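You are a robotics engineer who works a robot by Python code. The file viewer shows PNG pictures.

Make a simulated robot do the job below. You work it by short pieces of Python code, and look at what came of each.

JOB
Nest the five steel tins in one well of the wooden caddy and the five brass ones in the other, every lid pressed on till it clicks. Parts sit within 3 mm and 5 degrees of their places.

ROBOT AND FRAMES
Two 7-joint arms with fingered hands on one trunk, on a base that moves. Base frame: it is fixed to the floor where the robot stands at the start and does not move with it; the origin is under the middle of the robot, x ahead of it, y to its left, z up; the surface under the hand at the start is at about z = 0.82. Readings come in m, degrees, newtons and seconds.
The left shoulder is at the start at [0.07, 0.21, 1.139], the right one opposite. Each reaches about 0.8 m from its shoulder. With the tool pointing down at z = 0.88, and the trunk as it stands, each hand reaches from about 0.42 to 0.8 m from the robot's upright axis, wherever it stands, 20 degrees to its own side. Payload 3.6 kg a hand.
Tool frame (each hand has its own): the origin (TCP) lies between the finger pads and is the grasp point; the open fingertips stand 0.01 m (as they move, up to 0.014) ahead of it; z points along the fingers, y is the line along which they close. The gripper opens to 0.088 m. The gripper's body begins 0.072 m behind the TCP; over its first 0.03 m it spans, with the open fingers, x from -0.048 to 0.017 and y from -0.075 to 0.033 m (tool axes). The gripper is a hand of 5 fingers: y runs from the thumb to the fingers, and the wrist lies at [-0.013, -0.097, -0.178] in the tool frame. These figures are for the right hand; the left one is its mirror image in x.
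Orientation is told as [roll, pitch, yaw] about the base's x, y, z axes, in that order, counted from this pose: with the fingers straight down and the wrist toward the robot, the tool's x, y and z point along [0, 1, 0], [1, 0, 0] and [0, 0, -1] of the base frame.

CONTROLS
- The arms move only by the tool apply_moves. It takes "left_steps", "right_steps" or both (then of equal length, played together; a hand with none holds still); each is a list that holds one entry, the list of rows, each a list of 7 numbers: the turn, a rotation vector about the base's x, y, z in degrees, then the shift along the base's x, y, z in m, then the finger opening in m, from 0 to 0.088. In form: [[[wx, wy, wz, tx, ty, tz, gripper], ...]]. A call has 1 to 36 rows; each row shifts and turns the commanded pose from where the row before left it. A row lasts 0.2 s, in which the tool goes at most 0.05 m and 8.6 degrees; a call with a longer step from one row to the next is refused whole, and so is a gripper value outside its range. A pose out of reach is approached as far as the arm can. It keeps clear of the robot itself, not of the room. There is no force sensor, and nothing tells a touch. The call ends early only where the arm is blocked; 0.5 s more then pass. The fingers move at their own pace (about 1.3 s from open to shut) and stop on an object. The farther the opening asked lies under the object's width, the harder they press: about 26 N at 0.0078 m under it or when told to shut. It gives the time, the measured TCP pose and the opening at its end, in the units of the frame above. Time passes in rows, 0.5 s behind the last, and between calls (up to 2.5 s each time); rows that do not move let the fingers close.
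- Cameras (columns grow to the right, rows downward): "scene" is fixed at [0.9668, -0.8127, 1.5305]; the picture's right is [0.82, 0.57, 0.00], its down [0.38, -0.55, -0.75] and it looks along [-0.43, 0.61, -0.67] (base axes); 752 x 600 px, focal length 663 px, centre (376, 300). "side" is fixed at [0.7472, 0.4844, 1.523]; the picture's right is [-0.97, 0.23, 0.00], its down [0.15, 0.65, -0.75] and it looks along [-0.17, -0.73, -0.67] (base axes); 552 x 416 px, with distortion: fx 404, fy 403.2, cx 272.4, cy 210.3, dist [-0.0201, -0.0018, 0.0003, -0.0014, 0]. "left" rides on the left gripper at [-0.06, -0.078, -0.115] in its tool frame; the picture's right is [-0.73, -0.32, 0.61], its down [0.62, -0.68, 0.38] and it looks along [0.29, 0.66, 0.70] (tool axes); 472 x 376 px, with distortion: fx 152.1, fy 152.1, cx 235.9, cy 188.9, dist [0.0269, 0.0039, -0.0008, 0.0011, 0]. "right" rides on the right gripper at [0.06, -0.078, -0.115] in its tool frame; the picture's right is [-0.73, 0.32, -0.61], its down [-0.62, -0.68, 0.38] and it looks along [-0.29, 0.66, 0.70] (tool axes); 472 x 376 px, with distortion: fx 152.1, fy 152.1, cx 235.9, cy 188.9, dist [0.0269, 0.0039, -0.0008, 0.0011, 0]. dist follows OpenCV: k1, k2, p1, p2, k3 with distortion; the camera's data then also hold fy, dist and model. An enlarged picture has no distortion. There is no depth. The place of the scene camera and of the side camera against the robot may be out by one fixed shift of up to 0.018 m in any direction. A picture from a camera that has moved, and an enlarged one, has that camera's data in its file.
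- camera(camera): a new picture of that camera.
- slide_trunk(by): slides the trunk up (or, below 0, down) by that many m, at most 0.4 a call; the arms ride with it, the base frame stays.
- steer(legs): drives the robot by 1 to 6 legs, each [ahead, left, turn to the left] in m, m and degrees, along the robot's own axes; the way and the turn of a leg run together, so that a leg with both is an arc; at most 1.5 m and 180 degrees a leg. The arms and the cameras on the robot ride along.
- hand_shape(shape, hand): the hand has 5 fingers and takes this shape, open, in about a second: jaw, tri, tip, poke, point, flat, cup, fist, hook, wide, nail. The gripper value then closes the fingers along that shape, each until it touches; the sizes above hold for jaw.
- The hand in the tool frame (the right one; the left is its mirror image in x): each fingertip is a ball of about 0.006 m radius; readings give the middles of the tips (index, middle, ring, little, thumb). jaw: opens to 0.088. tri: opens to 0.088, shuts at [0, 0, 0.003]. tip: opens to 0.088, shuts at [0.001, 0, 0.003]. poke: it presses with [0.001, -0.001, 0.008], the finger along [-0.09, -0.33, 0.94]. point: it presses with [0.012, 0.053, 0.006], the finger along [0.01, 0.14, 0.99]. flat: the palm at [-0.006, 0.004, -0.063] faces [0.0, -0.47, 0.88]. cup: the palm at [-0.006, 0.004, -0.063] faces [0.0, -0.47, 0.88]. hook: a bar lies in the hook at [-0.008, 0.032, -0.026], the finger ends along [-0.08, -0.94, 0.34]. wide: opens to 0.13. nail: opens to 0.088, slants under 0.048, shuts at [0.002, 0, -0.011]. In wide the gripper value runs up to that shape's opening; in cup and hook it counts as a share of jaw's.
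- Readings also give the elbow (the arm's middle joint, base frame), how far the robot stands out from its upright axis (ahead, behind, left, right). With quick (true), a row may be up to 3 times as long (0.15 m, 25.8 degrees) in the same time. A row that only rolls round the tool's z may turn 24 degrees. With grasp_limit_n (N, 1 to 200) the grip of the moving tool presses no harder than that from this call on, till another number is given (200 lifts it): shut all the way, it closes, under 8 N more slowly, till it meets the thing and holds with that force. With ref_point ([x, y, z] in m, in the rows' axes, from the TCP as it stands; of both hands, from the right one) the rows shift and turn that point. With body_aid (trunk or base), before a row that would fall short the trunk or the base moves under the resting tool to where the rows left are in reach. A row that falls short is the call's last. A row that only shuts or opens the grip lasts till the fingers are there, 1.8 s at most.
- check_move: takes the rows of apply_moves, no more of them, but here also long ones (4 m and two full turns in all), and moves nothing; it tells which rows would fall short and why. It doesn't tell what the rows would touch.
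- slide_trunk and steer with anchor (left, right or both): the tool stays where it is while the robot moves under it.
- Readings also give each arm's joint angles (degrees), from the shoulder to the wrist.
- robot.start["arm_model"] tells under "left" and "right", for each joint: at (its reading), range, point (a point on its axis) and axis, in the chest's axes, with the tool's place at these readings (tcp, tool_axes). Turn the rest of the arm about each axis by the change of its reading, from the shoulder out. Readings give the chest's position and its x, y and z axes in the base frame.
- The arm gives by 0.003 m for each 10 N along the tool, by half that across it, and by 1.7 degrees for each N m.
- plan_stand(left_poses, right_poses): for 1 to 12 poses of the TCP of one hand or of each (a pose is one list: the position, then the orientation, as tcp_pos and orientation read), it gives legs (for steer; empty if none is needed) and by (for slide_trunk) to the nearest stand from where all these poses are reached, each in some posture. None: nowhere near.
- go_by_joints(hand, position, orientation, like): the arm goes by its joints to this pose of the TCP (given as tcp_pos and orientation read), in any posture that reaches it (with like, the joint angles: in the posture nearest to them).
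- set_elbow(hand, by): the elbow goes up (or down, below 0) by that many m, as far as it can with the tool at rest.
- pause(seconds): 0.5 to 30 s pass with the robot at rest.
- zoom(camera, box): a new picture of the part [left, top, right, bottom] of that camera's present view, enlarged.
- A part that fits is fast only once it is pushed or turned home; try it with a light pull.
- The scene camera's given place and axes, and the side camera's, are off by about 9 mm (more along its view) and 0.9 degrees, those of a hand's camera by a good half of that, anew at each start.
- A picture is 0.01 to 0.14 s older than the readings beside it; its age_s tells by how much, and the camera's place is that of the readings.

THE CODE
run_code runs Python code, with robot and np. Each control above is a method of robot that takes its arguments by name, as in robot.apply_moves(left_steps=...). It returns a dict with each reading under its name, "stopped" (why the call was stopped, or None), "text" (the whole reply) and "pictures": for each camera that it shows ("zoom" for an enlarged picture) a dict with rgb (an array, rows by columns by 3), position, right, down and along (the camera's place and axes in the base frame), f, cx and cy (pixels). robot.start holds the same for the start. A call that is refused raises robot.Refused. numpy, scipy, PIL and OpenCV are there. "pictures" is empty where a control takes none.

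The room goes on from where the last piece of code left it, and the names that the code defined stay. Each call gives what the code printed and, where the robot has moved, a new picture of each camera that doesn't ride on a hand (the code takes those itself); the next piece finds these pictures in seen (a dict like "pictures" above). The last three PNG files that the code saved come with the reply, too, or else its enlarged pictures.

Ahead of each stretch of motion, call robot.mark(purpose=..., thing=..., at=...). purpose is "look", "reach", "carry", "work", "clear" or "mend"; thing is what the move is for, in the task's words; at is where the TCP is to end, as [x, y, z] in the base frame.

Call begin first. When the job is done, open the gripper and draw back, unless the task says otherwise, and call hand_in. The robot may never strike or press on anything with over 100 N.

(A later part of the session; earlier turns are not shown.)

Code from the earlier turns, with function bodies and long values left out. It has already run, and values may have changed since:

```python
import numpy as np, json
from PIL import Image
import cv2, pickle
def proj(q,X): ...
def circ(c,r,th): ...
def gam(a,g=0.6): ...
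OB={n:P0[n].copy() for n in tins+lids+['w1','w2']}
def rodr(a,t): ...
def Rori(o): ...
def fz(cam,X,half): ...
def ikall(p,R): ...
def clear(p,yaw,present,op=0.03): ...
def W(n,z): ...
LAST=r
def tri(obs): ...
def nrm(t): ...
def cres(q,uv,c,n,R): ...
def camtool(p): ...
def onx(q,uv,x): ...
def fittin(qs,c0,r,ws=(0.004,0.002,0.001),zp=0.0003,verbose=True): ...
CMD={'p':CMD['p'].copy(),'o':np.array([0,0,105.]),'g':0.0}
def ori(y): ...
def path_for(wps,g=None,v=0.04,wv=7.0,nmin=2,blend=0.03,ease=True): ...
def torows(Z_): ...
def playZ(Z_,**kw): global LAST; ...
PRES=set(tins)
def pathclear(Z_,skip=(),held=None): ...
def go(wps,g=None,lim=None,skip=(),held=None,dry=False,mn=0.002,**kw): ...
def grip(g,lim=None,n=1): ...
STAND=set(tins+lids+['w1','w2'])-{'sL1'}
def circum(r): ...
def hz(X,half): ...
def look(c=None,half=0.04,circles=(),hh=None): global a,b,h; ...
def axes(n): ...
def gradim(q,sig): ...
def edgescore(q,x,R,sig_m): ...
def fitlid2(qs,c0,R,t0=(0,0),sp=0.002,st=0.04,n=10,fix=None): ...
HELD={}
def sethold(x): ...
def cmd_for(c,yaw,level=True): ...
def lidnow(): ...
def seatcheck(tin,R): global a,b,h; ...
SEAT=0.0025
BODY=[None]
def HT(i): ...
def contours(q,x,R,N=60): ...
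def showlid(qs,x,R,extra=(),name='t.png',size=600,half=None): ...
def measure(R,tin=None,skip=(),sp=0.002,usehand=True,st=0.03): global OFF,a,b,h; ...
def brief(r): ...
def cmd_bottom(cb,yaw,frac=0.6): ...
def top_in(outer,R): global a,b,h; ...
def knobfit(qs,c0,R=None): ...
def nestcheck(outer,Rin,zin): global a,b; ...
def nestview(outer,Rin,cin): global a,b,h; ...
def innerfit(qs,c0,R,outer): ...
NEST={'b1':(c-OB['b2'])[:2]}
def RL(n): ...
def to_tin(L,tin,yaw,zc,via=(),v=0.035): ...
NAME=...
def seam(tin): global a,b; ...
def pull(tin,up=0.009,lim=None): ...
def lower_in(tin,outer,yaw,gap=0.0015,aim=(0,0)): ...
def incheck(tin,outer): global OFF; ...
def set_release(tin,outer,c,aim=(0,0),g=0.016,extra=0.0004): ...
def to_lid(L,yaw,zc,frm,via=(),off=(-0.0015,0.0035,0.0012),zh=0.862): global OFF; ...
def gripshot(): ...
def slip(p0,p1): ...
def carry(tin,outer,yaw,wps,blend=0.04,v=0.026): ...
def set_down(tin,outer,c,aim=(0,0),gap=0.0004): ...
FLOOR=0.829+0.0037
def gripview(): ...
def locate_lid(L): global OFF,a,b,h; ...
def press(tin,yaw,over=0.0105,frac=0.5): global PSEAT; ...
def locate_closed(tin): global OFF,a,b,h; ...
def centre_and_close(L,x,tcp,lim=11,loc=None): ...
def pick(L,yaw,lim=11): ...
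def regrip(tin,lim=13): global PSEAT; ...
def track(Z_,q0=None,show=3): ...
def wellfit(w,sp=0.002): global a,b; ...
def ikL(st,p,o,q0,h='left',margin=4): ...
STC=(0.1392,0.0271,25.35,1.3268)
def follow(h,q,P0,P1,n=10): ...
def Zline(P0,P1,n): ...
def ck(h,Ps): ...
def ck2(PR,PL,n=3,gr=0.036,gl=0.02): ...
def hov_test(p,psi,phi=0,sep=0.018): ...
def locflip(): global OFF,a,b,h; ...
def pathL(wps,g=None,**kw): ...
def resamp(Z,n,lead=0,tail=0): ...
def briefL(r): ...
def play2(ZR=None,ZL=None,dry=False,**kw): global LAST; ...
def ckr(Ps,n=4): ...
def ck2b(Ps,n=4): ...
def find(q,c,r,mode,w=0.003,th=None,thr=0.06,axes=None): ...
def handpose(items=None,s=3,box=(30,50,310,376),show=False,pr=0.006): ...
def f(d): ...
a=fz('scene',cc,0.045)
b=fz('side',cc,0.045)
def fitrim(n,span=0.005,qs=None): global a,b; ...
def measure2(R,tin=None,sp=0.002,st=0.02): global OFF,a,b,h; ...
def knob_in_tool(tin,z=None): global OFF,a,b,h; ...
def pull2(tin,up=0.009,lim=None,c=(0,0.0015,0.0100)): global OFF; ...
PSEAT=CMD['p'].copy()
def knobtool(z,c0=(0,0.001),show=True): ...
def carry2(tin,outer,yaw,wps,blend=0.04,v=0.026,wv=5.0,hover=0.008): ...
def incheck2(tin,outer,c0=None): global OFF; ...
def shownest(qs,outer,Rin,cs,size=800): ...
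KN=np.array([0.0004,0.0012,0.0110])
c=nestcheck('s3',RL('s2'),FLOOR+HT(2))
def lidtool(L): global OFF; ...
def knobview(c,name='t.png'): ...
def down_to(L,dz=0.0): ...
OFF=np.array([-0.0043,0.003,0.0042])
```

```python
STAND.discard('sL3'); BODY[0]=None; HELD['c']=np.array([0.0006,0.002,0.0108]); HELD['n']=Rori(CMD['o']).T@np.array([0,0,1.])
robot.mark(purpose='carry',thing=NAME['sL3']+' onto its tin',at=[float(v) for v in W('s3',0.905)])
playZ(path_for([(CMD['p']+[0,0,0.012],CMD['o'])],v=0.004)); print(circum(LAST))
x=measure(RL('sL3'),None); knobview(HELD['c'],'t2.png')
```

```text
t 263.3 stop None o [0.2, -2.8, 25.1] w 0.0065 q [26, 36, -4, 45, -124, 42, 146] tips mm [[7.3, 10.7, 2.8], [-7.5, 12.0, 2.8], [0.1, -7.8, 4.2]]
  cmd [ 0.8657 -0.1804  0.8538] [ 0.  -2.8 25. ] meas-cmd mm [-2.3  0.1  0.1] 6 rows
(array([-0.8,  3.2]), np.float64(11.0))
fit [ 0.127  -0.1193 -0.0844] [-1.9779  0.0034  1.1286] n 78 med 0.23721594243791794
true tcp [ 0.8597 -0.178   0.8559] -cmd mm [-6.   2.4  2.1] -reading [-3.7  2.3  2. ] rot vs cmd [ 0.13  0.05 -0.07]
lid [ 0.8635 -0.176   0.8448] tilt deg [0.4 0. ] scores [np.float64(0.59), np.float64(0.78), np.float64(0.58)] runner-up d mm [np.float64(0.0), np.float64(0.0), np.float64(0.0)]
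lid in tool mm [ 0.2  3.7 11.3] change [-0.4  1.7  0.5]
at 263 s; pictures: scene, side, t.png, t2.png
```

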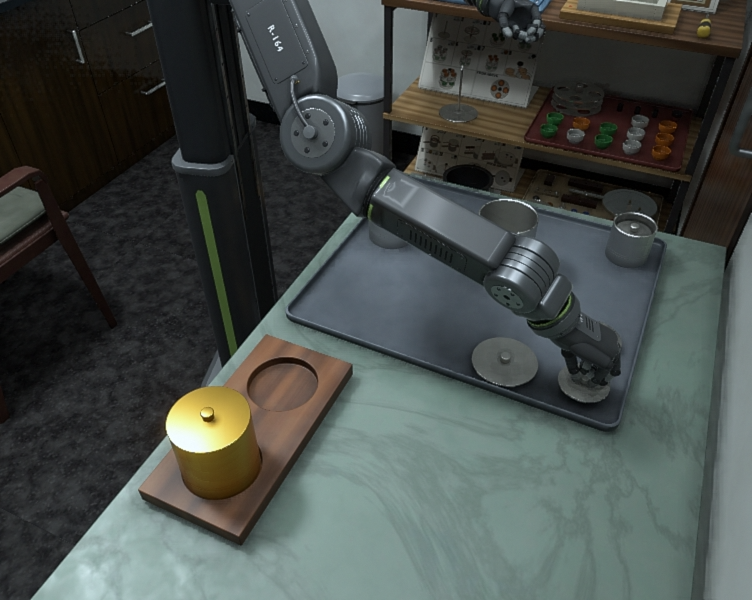

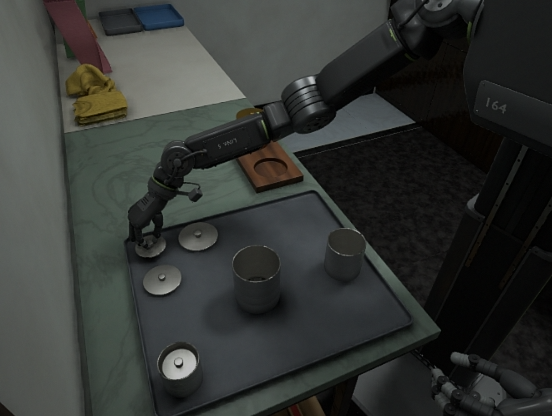

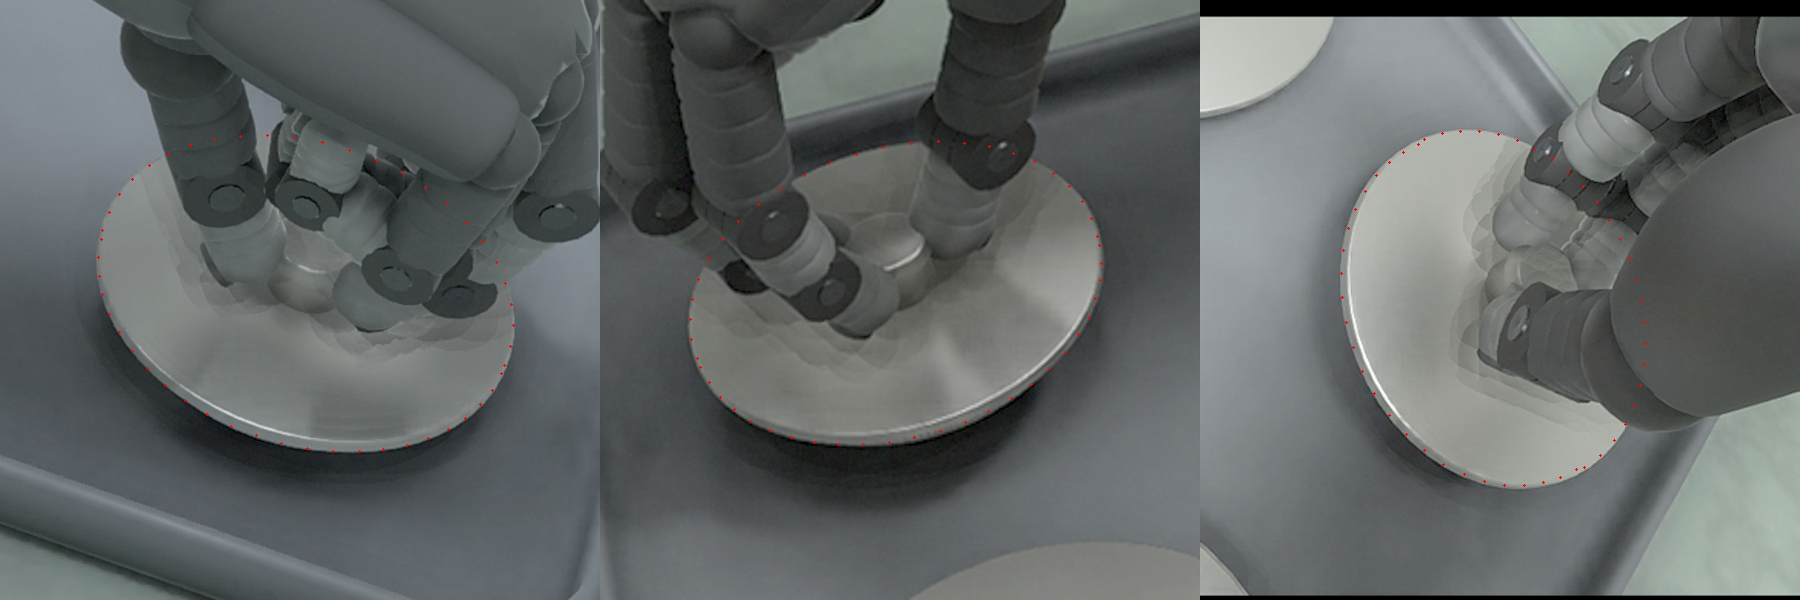

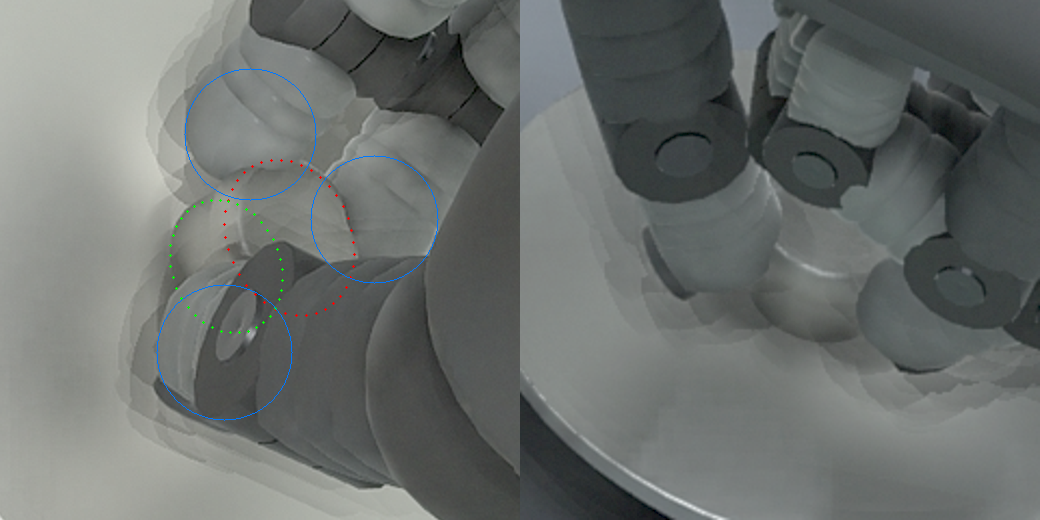

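```python
def to_tin2(L,tin,yaw,zc,via=(),v=0.032,off=None):
    global OFF
    if off is not None: OFF=np.array(off)
    p,o=cmd_for(OB[tin]+[0,0,0.013],yaw); y0=CMD['o'].copy()
    robot.mark(purpose='carry',thing=NAME[L]+' onto its tin',at=[float(v_) for v_ in p-[0,0,0.0105]])
    go([(np.r_[CMD['p'][:2],zc-0.01],y0)]+list(via)+[(np.r_[p[:2],zc],o),(p,o)],blend=0.035,skip=[tin],held=(RL(L),0.019),v=v,wv=6)
    print(circum(LAST)); assert LAST['right_width']>0.002,'lid lost'
    return measure2(RL(L),tin,st=0.025)
HELD['c']=np.array([0.0006,0.0031,0.0102])
x=to_tin2('sL3','s3',52,0.932,off=(-0.0038,0.0012,0.0012))
```

```text
clear (np.float64(0.0996), 's5', array([0.834 , 0.0329, 0.9287])) (np.float64(0.0983), 's5', array([0.8351, 0.0254, 0.9285]))
t 267.4 stop None o [-0.1, -3.0, 51.7] w 0.0054 q [39, 16, -22, 57, -140, 52, 158] tips mm [[7.8, 9.5, 2.8], [-7.5, 12.0, 2.8], [-1.3, -7.8, 3.0]]
  cmd [0.8185 0.1376 0.9137] [-0.1461 -3.182  52.    ] meas-cmd mm [-2.   0.1 -0.8] 15 rows
(array([-1.1,  3.1]), np.float64(10.9))
lid [0.8173 0.1416 0.9034] tilt deg [-0.1  1. ] scores [np.float64(0.56), np.float64(0.6)] runner-up d mm [np.float64(0.0), np.float64(0.5), np.float64(0.4)]
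OFF [-3.   0.7 -0.2]
top - tin mm [ 0.8 -0.5 11.6] bottom - tin [ 0.8 -0.6  3.6]
at 267 s; pictures: scene, side, t.png
```

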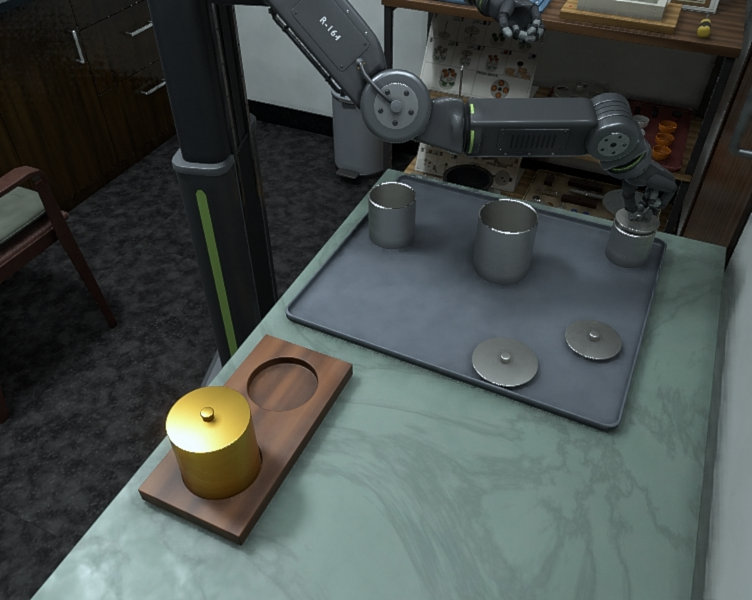

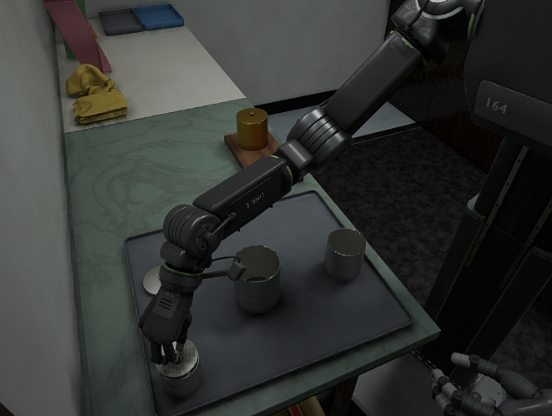

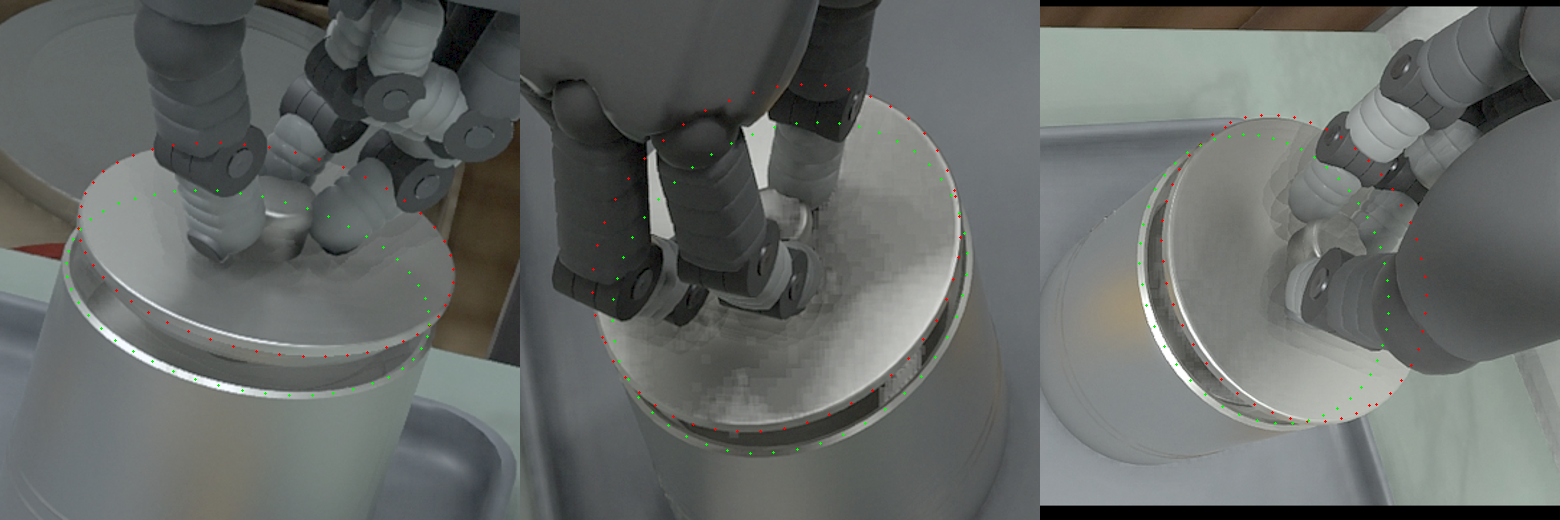

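```python
OFF=OFF+[0.0003,0.0001,0.0012]
press('s3',52,frac=0.5); print(circum(LAST))
```

```text
t 269.4 stop None o [0.2, -3.8, 51.6] w 0.0062 q [39, 15, -22, 54, -139, 49, 156] tips mm [[8.0, 10.8, 2.3], [-7.9, 10.8, 2.8], [-1.7, -7.9, 2.3]]
  cmd [0.8174 0.1379 0.8927] [ 0.1875 -3.5466 52.    ] meas-cmd mm [-2.3  0.7  9.9] 9 rows
(array([0. , 3.1]), np.float64(11.1))
at 269 s; pictures: scene, side, t2.png
```

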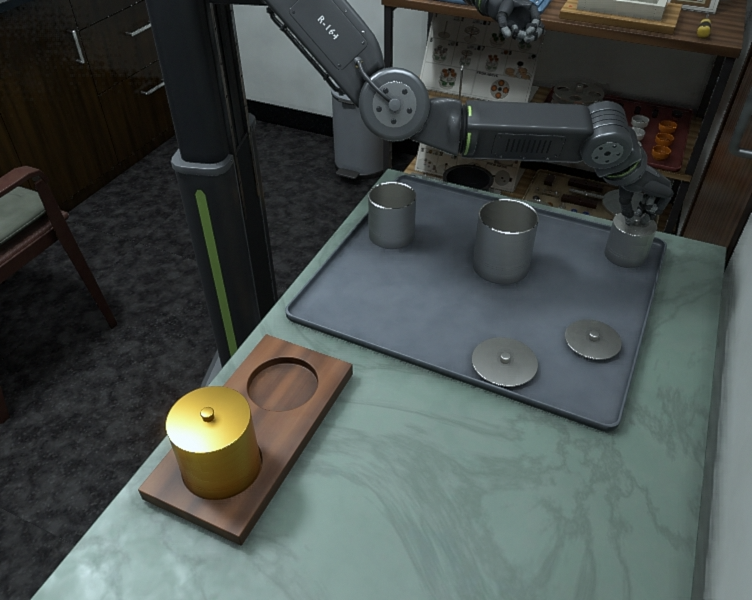

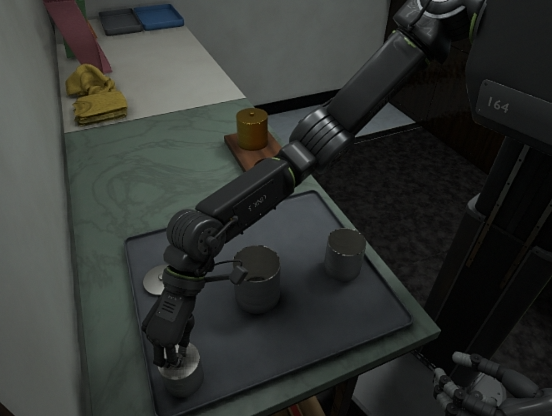

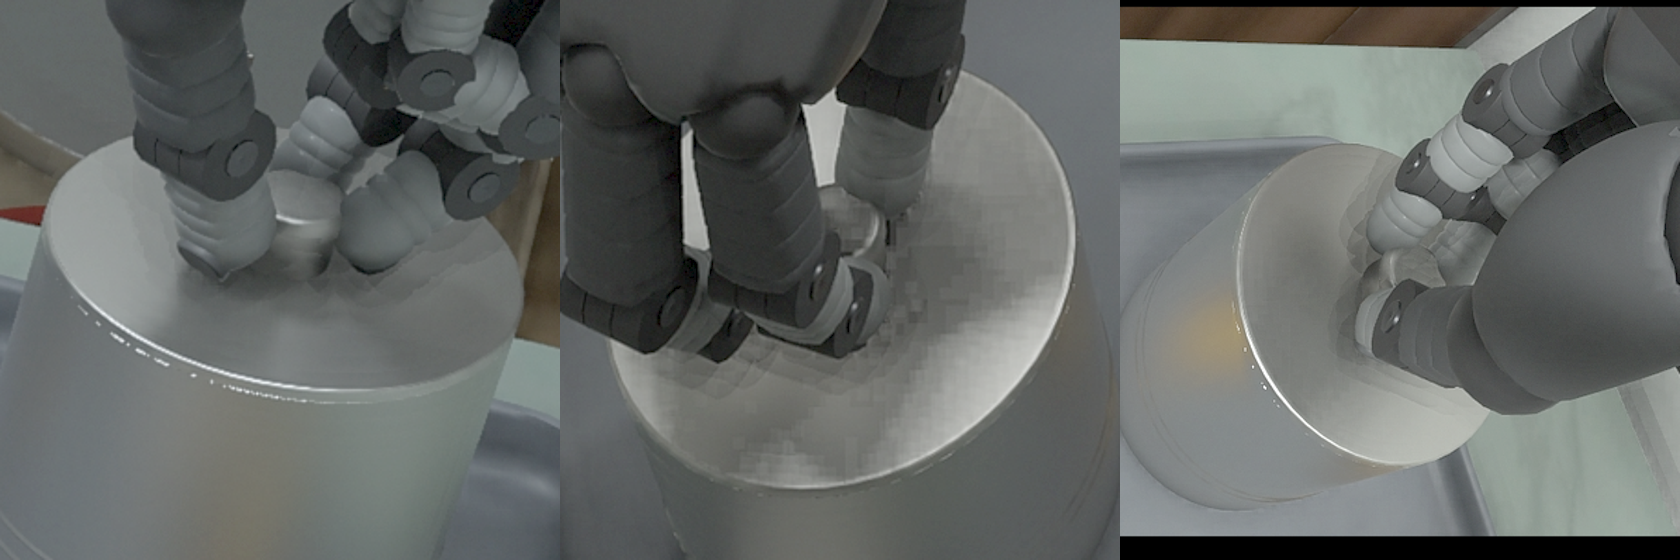

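```python
def pull3(tin,up=0.009,lim=None,c=(0,0.003,0.0100)):
    global OFF
    robot.mark(purpose='work',thing='light pull on the '+NAME[tin[0]+'L'+tin[1]],at=[float(v) for v in PSEAT+[0,0,up]])
    rz=LAST['right_tcp_pos'][2]; r0=np.array(LAST['right_tcp_pos'])
    playZ(path_for([(PSEAT+[0,0,up],CMD['o'])],v=0.005),**({} if lim is None else dict(grasp_limit_n=lim))); print(circum(LAST))
    BODY[0]=HT(int(tin[1])); HELD['c']=np.array(c); HELD['n']=Rori(CMD['o']).T@np.array([0,0,1.])
    dr=np.array(LAST['right_tcp_pos'])-r0
    OFF=OB[tin]+[0,0,SEAT]+dr-[0,0,0.001]-Rori(CMD['o'])@HELD['c']-CMD['p']
    x=measure2(RL(tin),None); print('lifted mm',round((x[2]-OB[tin][2]-SEAT)*1000,1),'hand rose',np.round(dr*1000,1),'true-reading',np.round((OFF+CMD['p']-LAST['right_tcp_pos'])*1000,1)); return x
x=pull3('s3',lim=12,c=(0.0003,0.003,0.0100)); knobview(HELD['c'],'t2.png')
print([(y,round(clear(W('s4',0.9083),y,PRES-{'s4','s3'},0.016)[0]*1000)) for y in range(30,130,10)])
P0=np.r_[CMD['p'],CMD['o']]
for y1 in (90,100,110,120):
    Ps=[P0,P0+[0,0,0.07,0,0,0],np.r_[0.62,0.125,0.99,ori((52+y1)/2)],np.r_[W('s4',1.0),ori(y1)],np.r_[W('s4',0.905),ori(y1)]]
    print(y1,ckr(Ps,5)[:300])
```

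```text
t 271.0 stop None o [0.2, -3.5, 51.7] w 0.0062 q [38, 16, -22, 57, -140, 52, 158] tips mm [[7.8, 11.3, 2.4], [-7.5, 12.1, 3.4], [0.2, -7.6, 2.2]]
  cmd [0.8174 0.1379 0.9122] [ 0.1875 -3.5466 52.    ] meas-cmd mm [-1.  -0.  -0.1] 6 rows
(array([-0.3,  3.6]), np.float64(11.2))
lid [0.8152 0.1429 0.9023] tilt deg [ 0.2 -0.1] scores [np.float64(1.1), np.float64(0.86)] runner-up d mm [np.float64(0.0), np.float64(0.0), np.float64(0.1)]
OFF [-4.2  1.9 -0.1]
lifted mm 7.9 hand rose [ 1.3 -0.7  9.5] true-reading [-3.2  1.9 -0. ]
[(30, 103), (40, 105), (50, 106), (60, 104), (70, 103), (80, 104), (90, 106), (100, 110), (110, 113), (120, 115)]
90 right hand would fall short: row 15 (row 15: joint 4 at its end (1 is at the shoulder); short by 0.012 m and 1.0 degrees; another posture of the arm reaches the last pose; with body_aid the robot looks for a place from which the rows are in reach)
100 every row is in reach
110 every row is in reach
120 every row is in reach
at 271 s; pictures: scene, side, t.png, t2.png
```

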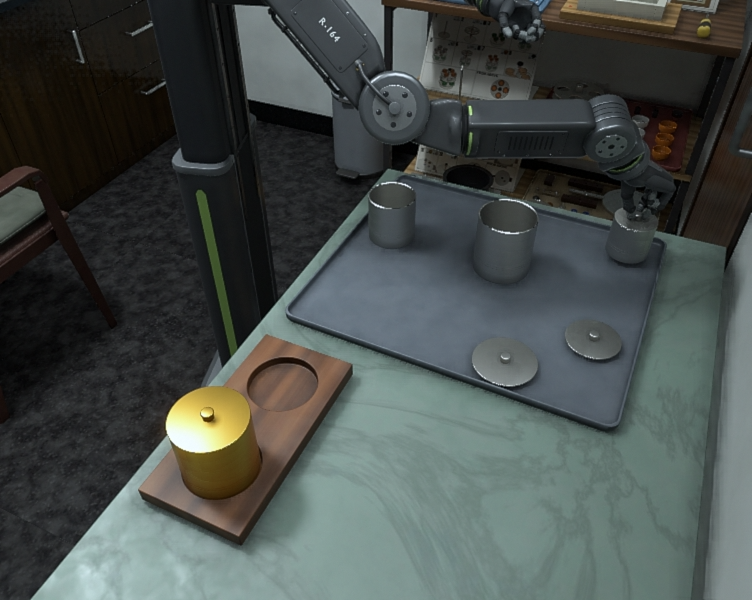

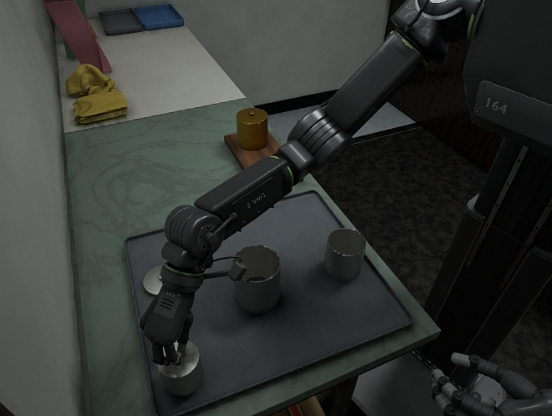

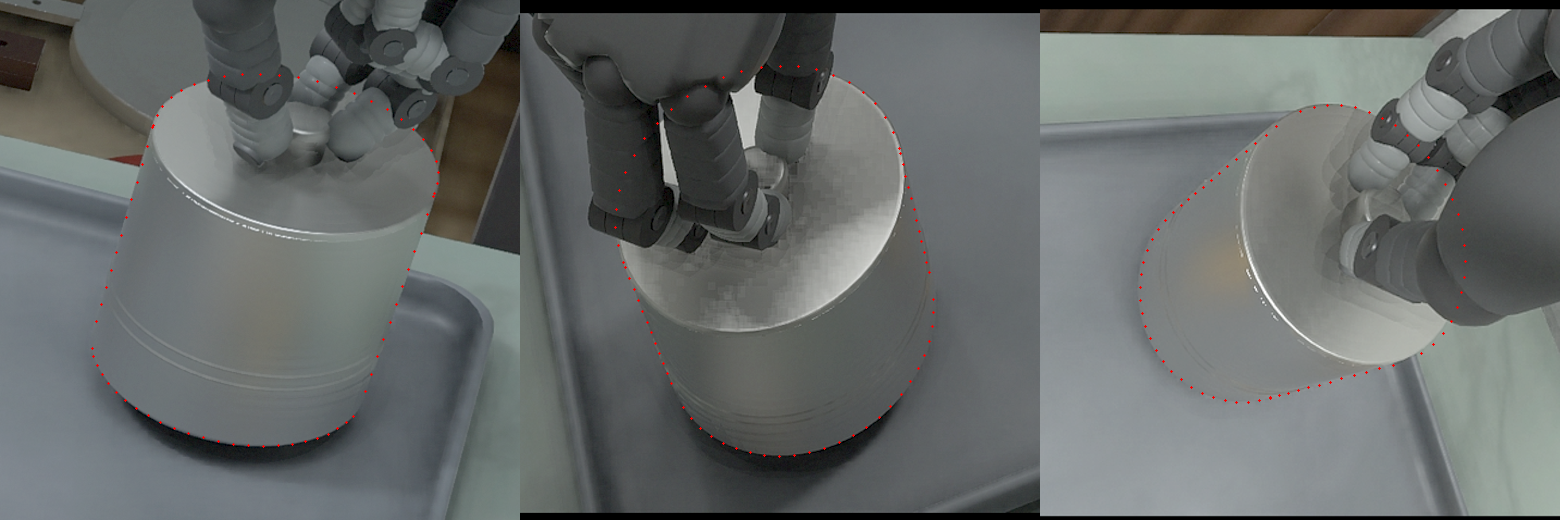

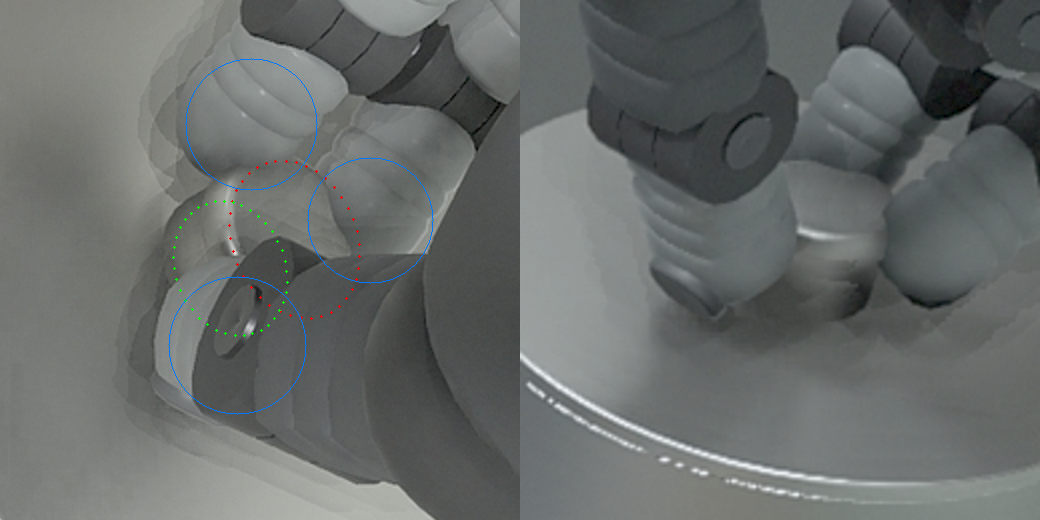

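```python
def margins(p,o,br=1,st=STC):
    Rz=rodr(np.array([0,0,1.]),np.radians(st[2])); r_=ikall(Rz.T@(np.array(p)-[st[0],st[1],st[3]]),Rz.T@Rori(o))
    if r_ is None: return None
    qs,mg,el=r_; ok=(qs[:,5]*br>0)&(qs[:,1]>5)&(qs[:,2]<30)&(qs[:,0]>-30); mg=np.where(ok,mg,-99); i=mg.argmax(); return round(mg[i]),np.round(qs[i]).astype(int).tolist()
for y in (100,110,120,130,140):
    print(y,margins(W('s4',0.994),ori(y)),margins(W('s4',0.908),ori(y)), 'clear',round(clear(W('s4',0.9083),y,{'s5'},0.016)[0]*1000))
for y in (80,100,110,120,130): print('s5',y,margins(W('s5',1.03),ori(y)),margins(W('s5',0.927),ori(y)))
for y in (20,30,45,60,80): print('sL4',y,margins(W('sL4',0.845),ori(y)),'sL5',margins(W('sL5',0.845),ori(y)))
print(LAST['chest position'])
```

```text
100 (4, [72, 85, -114, 140, -109, 28, 157]) (17, [25, 76, -77, 127, -115, 24, 151]) clear 110
110 (7, [73, 83, -113, 137, -94, 32, 137]) (20, [62, 73, -115, 124, -98, 20, 134]) clear 113
120 (10, [94, 78, -133, 134, -81, 33, 122]) (22, [63, 71, -114, 122, -85, 26, 115]) clear 115
130 (12, [90, 75, -127, 132, -74, 39, 110]) (25, [64, 69, -113, 119, -78, 34, 103]) clear 117
140 (15, [87, 72, -122, 129, -71, 46, 102]) (27, [65, 66, -112, 117, -75, 41, 95]) clear 114
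s5 80 (19, [102, 70, -128, 112, -78, 26, 153]) (29, [12, 53, -29, 101, -105, 52, 142])
s5 100 (36, [80, 69, -100, 103, -63, 45, 121]) (43, [62, 62, -95, 92, -62, 38, 109])
s5 110 (33, [89, 66, -111, 99, -52, 48, 106]) (38, [70, 59, -104, 87, -51, 43, 95])
s5 120 (28, [95, 61, -119, 94, -44, 53, 93]) (33, [75, 55, -112, 82, -44, 48, 83])
s5 130 (22, [98, 56, -125, 90, -39, 59, 82]) (27, [79, 51, -118, 78, -39, 54, 73])
sL4 20 (33, [49, 48, -82, 57, -131, 20, -139]) sL5 (25, [9, 63, -40, 80, -139, 22, -146])
sL4 30 (21, [26, 22, 5, 53, -143, 46, 149]) sL5 (28, [1, 27, 20, 76, -133, 53, 144])
sL4 45 (23, [31, 25, 2, 43, -127, 50, 125]) sL5 (49, [49, 68, -97, 69, -17, 13, 95])
sL4 60 (-1, [45, 27, -7, 19, -111, 54, 98]) sL5 (39, [52, 65, -100, 59, -12, 28, 80])
sL4 80 None sL5 (22, [62, 55, -125, 42, 5, 50, 60])
[0.1428, 0.0301, 1.3274]
at 271 s; pictures: none, as the robot has not moved
```

```python
HELD['c']=np.array([0.0006,0.003,0.0105]); OFF=np.array([-0.0018,0.003,0.001])
def wp_(s,p,o):
    y0=CMD['o']; f=lambda k:y0+(o-y0)*k
    return [(np.r_[s[:2]+[-0.004,0],0.955],f(0.03)),([0.66,0.122,0.975],f(0.45)),([0.54,0.075,0.992],f(0.8)),(np.r_[p[:2],0.999],o)]
p,o=cmd_for(OB['s4']+[0,0,HT(3)+0.008],120)
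Z_=go([(np.array(q,float),y) for q,y in wp_(CMD['p'],p,o)]+[(p,o)],blend=[0.025,0.05,0.05,0.02],held=(RL('s3'),HT(3)+0.0115),v=0.024,wv=5,dry=True) if PRES.discard('s3') is None else None
x=carry2('s3','s4',120,wp_,blend=[0.025,0.05,0.05,0.02],v=0.024)
```

```text
clear (np.float64(0.0689), 's5', array([0.6374, 0.112 , 0.9782])) (np.float64(0.0068), 's4', array([ 0.4655, -0.0343,  0.9929]))
NOT MOVED: every row is in reach 22 rows
clear (np.float64(0.0689), 's5', array([0.6374, 0.112 , 0.9782])) (np.float64(0.0068), 's4', array([ 0.4655, -0.0343,  0.9929]))
t 276.8 stop None o [0.3, -3.5, 120.0] w 0.0062 q [-9, 72, -22, 134, -90, 56, 122] tips mm [[7.8, 11.3, 2.4], [-7.6, 10.5, 2.7], [0.4, -7.3, 1.5]]
  cmd [ 0.4655 -0.0343  0.9929] [ -0.0067  -3.5925 120.    ] meas-cmd mm [-0.6  0.4  0.7] 22 rows
(array([0.5, 3.4]), np.float64(10.7))
lid [ 0.4615 -0.0276  0.9826] tilt deg [0.  0.6] scores [np.float64(1.21), np.float64(0.93)] runner-up d mm [np.float64(0.1), np.float64(0.0), np.float64(0.0)]
OFF [-1.6  3.9  0. ]
top - tin mm [ 0.2  0.9 72.2] bottom - tin [0.1 0.2 7. ]
at 277 s; pictures: scene, side, t.png
```

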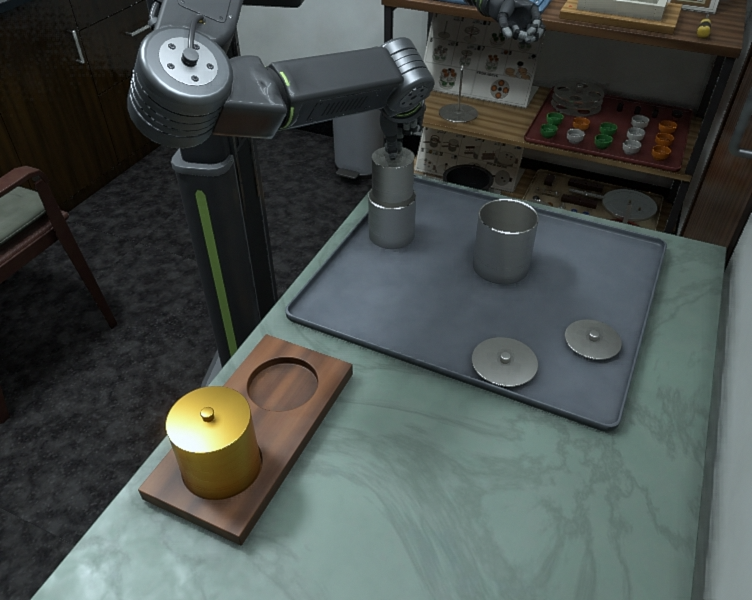

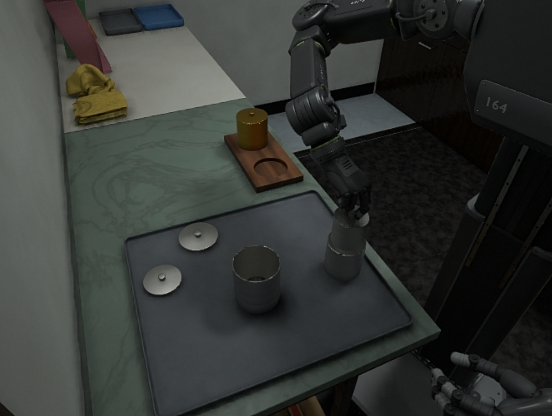

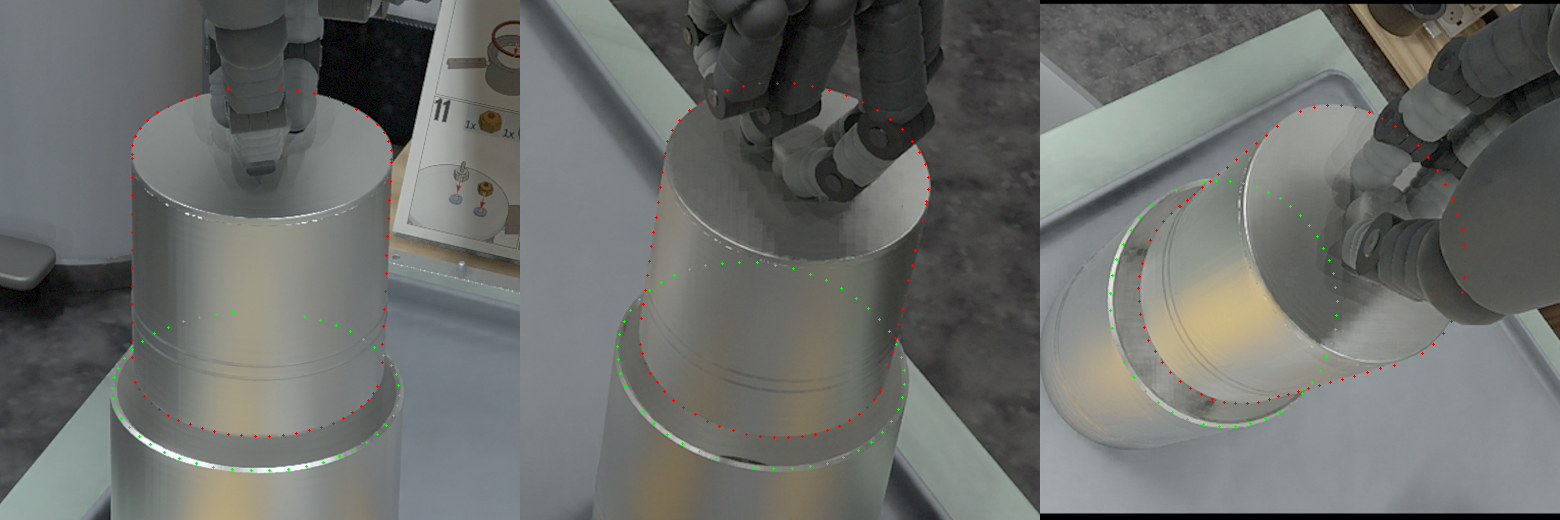

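```python
def incheck3(tin,outer,pred):
    t=fitrim(outer,0.002); print('model',np.round((pred-t)*1000,1))
    c=innerfit([a,b],pred,RL(tin),outer); shownest([a,b],outer,RL(tin),[c,pred],size=700)
    print('over floor mm',round((c[2]-HT(int(tin[1]))-FLOOR)*1000,1)); return c
def lower2(tin,outer,yaw,gap=0.0012,aim=(0,0),v=0.012):
    t=fitrim(outer,0.002); e0=np.array(LAST['right_tcp_pos'])-CMD['p']
    p,o=cmd_bottom(np.r_[OB[outer][:2]+aim,FLOOR+gap],yaw,frac=0.7)
    go([(np.r_[p[:2],CMD['p'][2]-0.004],o),(p,o)],v=v,blend=0.003,skip=[outer]); print(circum(LAST))
    return incheck3(tin,outer,lidnow()[:3]+np.array(LAST['right_tcp_pos'])-CMD['p']-e0)
c=lower2('s3','s4',120)
```

```text
tin [ 0.4614 -0.0283  0.9103] inl 63 / 80
s4 moved [0.1 0.2 0. ]
clear (np.float64(0.1119), 's5', array([ 0.4654, -0.0349,  0.9094])) 
t 278.9 stop None o [-0.1, -4.1, 119.9] w 0.006 q [-9, 62, -29, 122, -96, 55, 111] tips mm [[7.8, 11.3, 2.4], [-7.6, 10.5, 2.7], [1.2, -7.2, 2.2]]
  cmd [ 0.4654 -0.0349  0.9094] [ -0.2073  -3.9388 120.    ] meas-cmd mm [-0.6  1.8  0.8] 9 rows
(array([0.5, 3.5]), np.float64(10.7))
tin [ 0.4613 -0.0283  0.9103] inl 64 / 82
s4 moved [-0.1  0.1  0. ]
model [  0.1   1.5 -11.1]
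inner - outer mm [  0.4   1.7 -10. ] [np.float64(0.28), np.float64(0.16)]
over floor mm 2.4
at 279 s; pictures: scene, side, t.png
```

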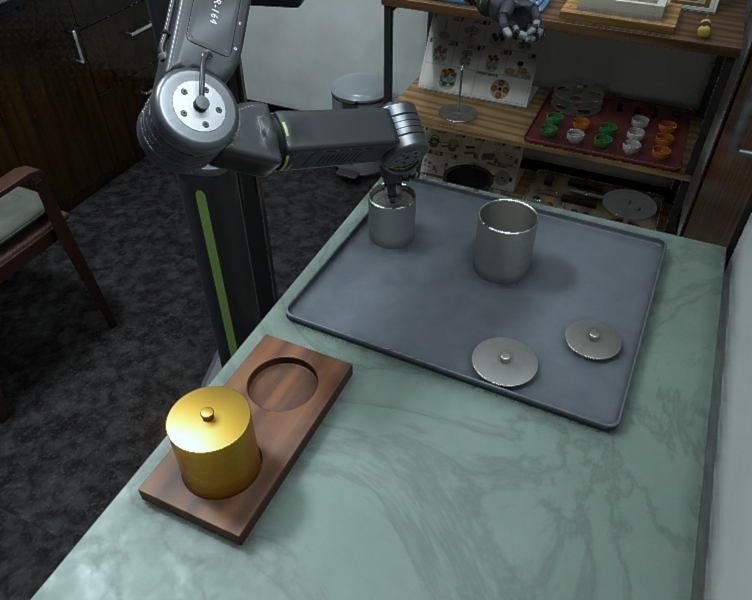

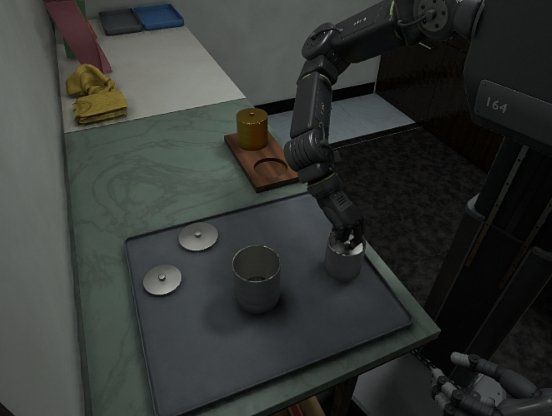

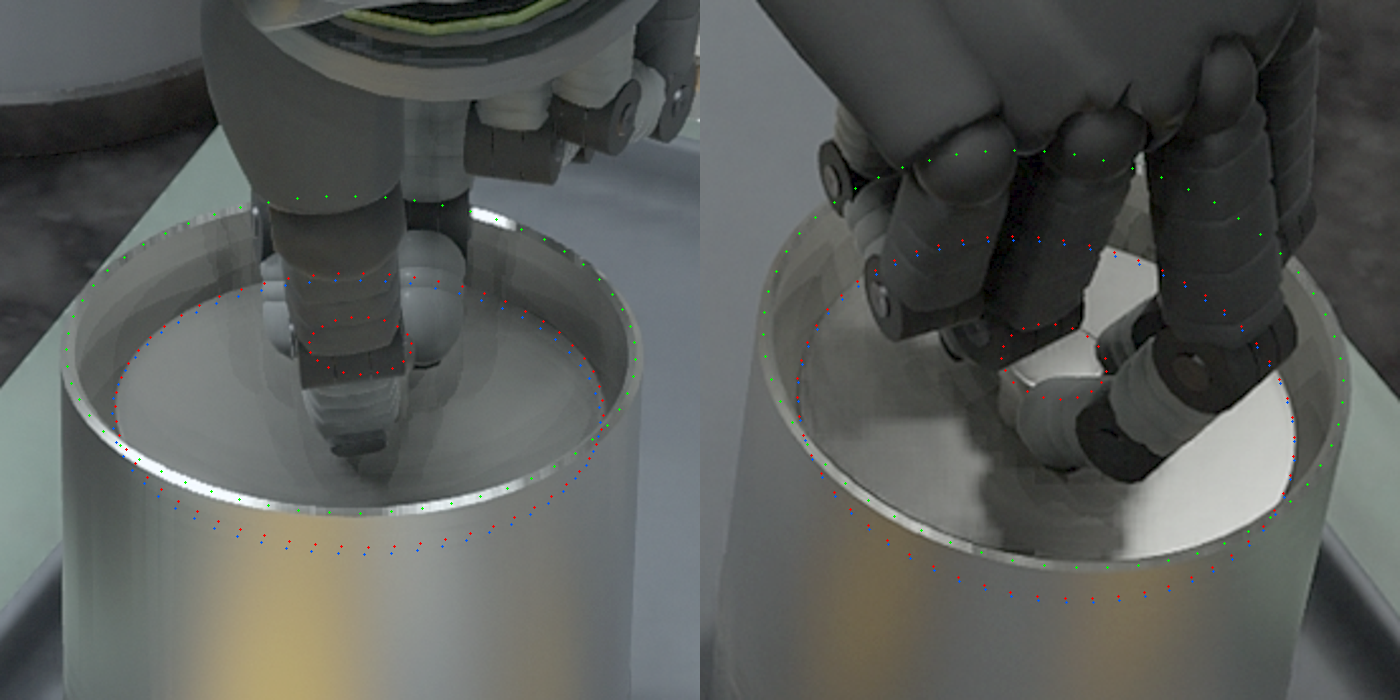

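```python
def nudge(tin,outer,c,d):
    d=np.array(d); r0=np.array(LAST['right_tcp_pos'])
    playZ(path_for([(CMD['p']+d*[1,1,0.3],CMD['o']),(CMD['p']+d,CMD['o'])],v=0.002,blend=0.001))
    return incheck3(tin,outer,c+np.array(LAST['right_tcp_pos'])-r0)
c=nudge('s3','s4',c-[0,0,0.0004],[-0.0001,-0.0009,-0.0014])
```

```text
t 279.6 stop None o [-0.1, -4.1, 119.9] w 0.006 q [-10, 62, -29, 122, -96, 54, 111] tips mm [[7.8, 11.3, 2.4], [-7.6, 10.5, 2.7], [1.2, -7.2, 2.2]]
  cmd [ 0.4653 -0.0358  0.908 ] [ -0.2073  -3.9388 120.    ] meas-cmd mm [-1.2  0.6  1.4] 2 rows
tin [ 0.4613 -0.0283  0.9103] inl 64 / 84
s4 moved [ 0. -0.  0.]
model [ -0.3  -0.3 -11.2]
inner - outer mm [ -0.   -0.  -11.3] [np.float64(0.23), np.float64(0.17)]
over floor mm 1.2
at 280 s; pictures: scene, side, t.png
```

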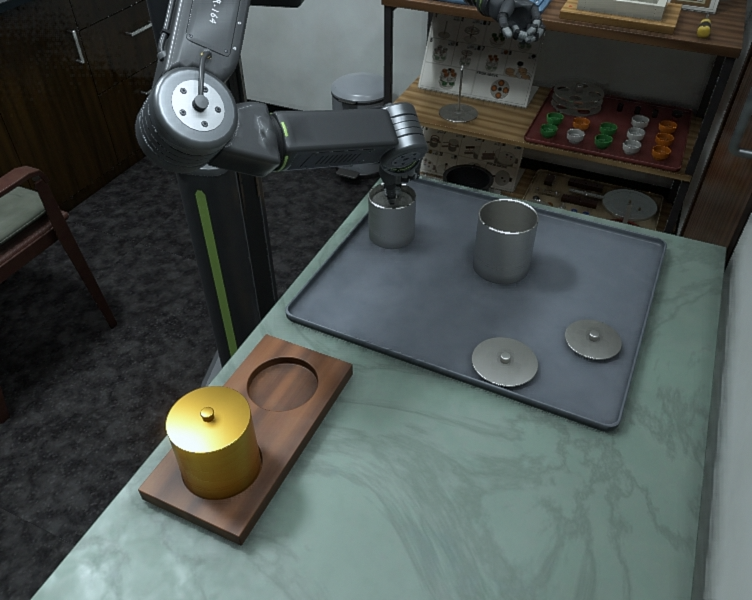

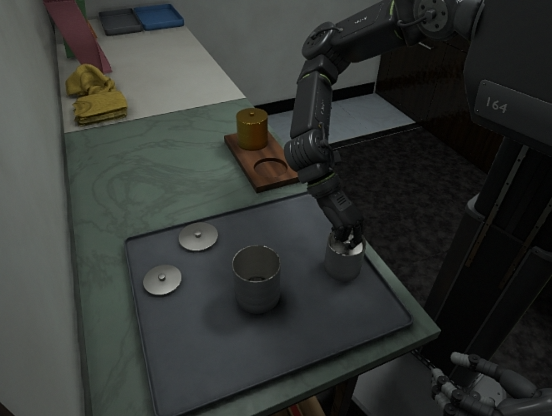

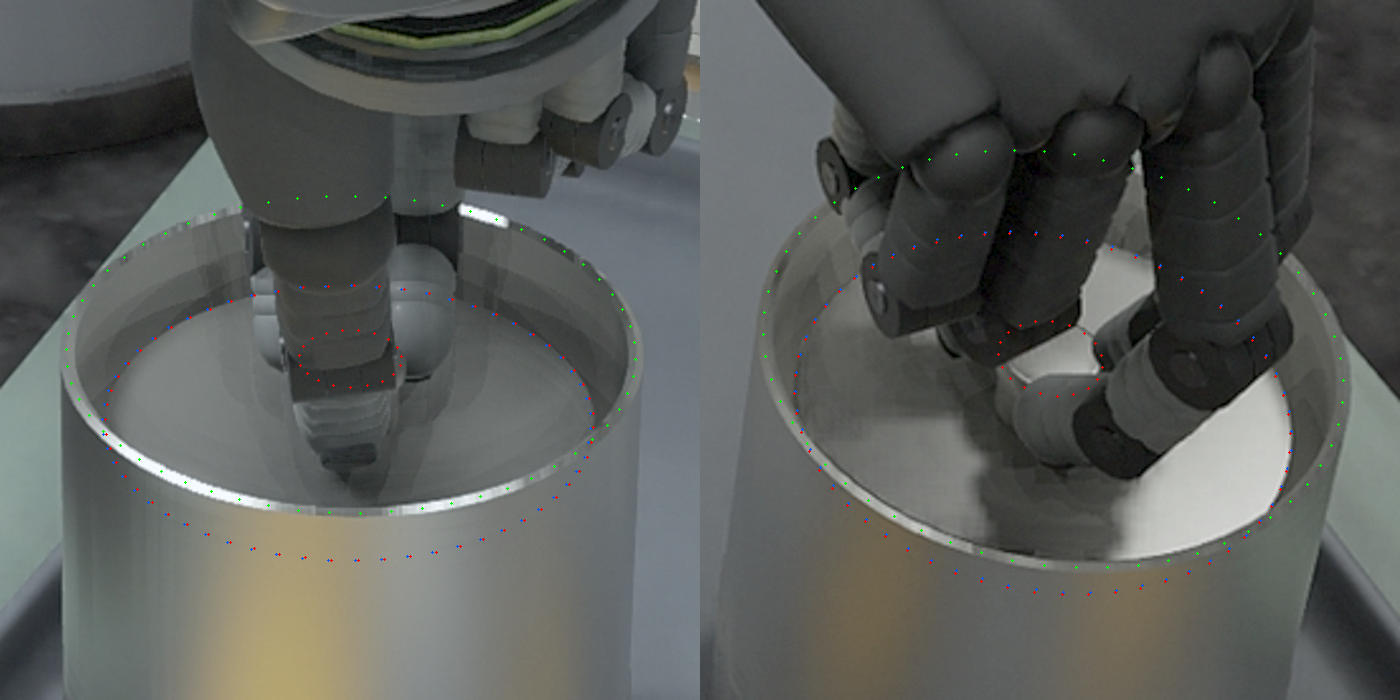

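```python
grip(0.016)
P0=np.r_[CMD['p'],CMD['o']]
for y1 in (35,45):
    Ps=[P0,P0+[0,0,0.05,0,0,0],np.r_[W('sL4',0.95),ori(y1)],np.r_[W('sL4',0.842),ori(y1)],np.r_[W('sL4',0.95),ori(y1)],np.r_[W('s4',0.96),ori(118)],np.r_[W('s4',0.91),ori(118)]]
    print(y1,ckr(Ps,5)[:400])
KN=np.array([0.0004,0.0018,0.0114])
to_lid('sL4',42,0.957,'s4',off=(-0.004,0.002,0.002))
c=nestcheck('s4',RL('s3'),FLOOR+HT(3)); NEST['s3']=(c-OB['s4'])[:2]
```

```text
t 281.1 stop None o [-0.1, -4.1, 119.9] w 0.0172 q [-10, 62, -29, 122, -96, 54, 111] tips mm [[8.6, 14.1, 2.5], [-8.4, 13.8, 2.0], [0.2, -15.3, 2.3]]
  cmd [ 0.4653 -0.0358  0.908 ] [ -0.2073  -3.9388 120.    ] meas-cmd mm [-1.2  0.4  1. ] 1 rows
35 every row is in reach
45 every row is in reach
clear (np.float64(0.0216), 's5', array([ 0.6773, -0.0633,  0.957 ])) 
t 284.9 stop None o [0.2, -2.7, 42.1] w 0.0237 q [31, 38, -25, 50, -110, 41, 142] tips mm [[7.9, 16.5, 2.7], [-7.5, 17.9, 4.2], [0.1, -17.8, 2.2]]
  cmd [ 0.8459 -0.0851  0.8599] [ 0.  -2.8 42. ] meas-cmd mm [ 1.3 -1.1 -0. ] 16 rows
fit [ 0.0058 -0.1889 -0.086 ] [1.3905 0.9018 1.7924] n 41 med 0.2349915989610872
true tcp [ 0.8444 -0.0841  0.8615] -cmd mm [-1.5  1.   1.6] -reading [-2.8  2.1  1.6] rot vs cmd [ 0.12  0.06 -0.03]
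tin [ 0.4613 -0.0283  0.9103] inl 62 / 83
outer moved [ 0.  -0.1  0. ]
inner - outer mm [ -1.   -1.6 -13.7] z 0.8966753001455026 score 1.85
at 285 s; pictures: scene, side, t.png
```

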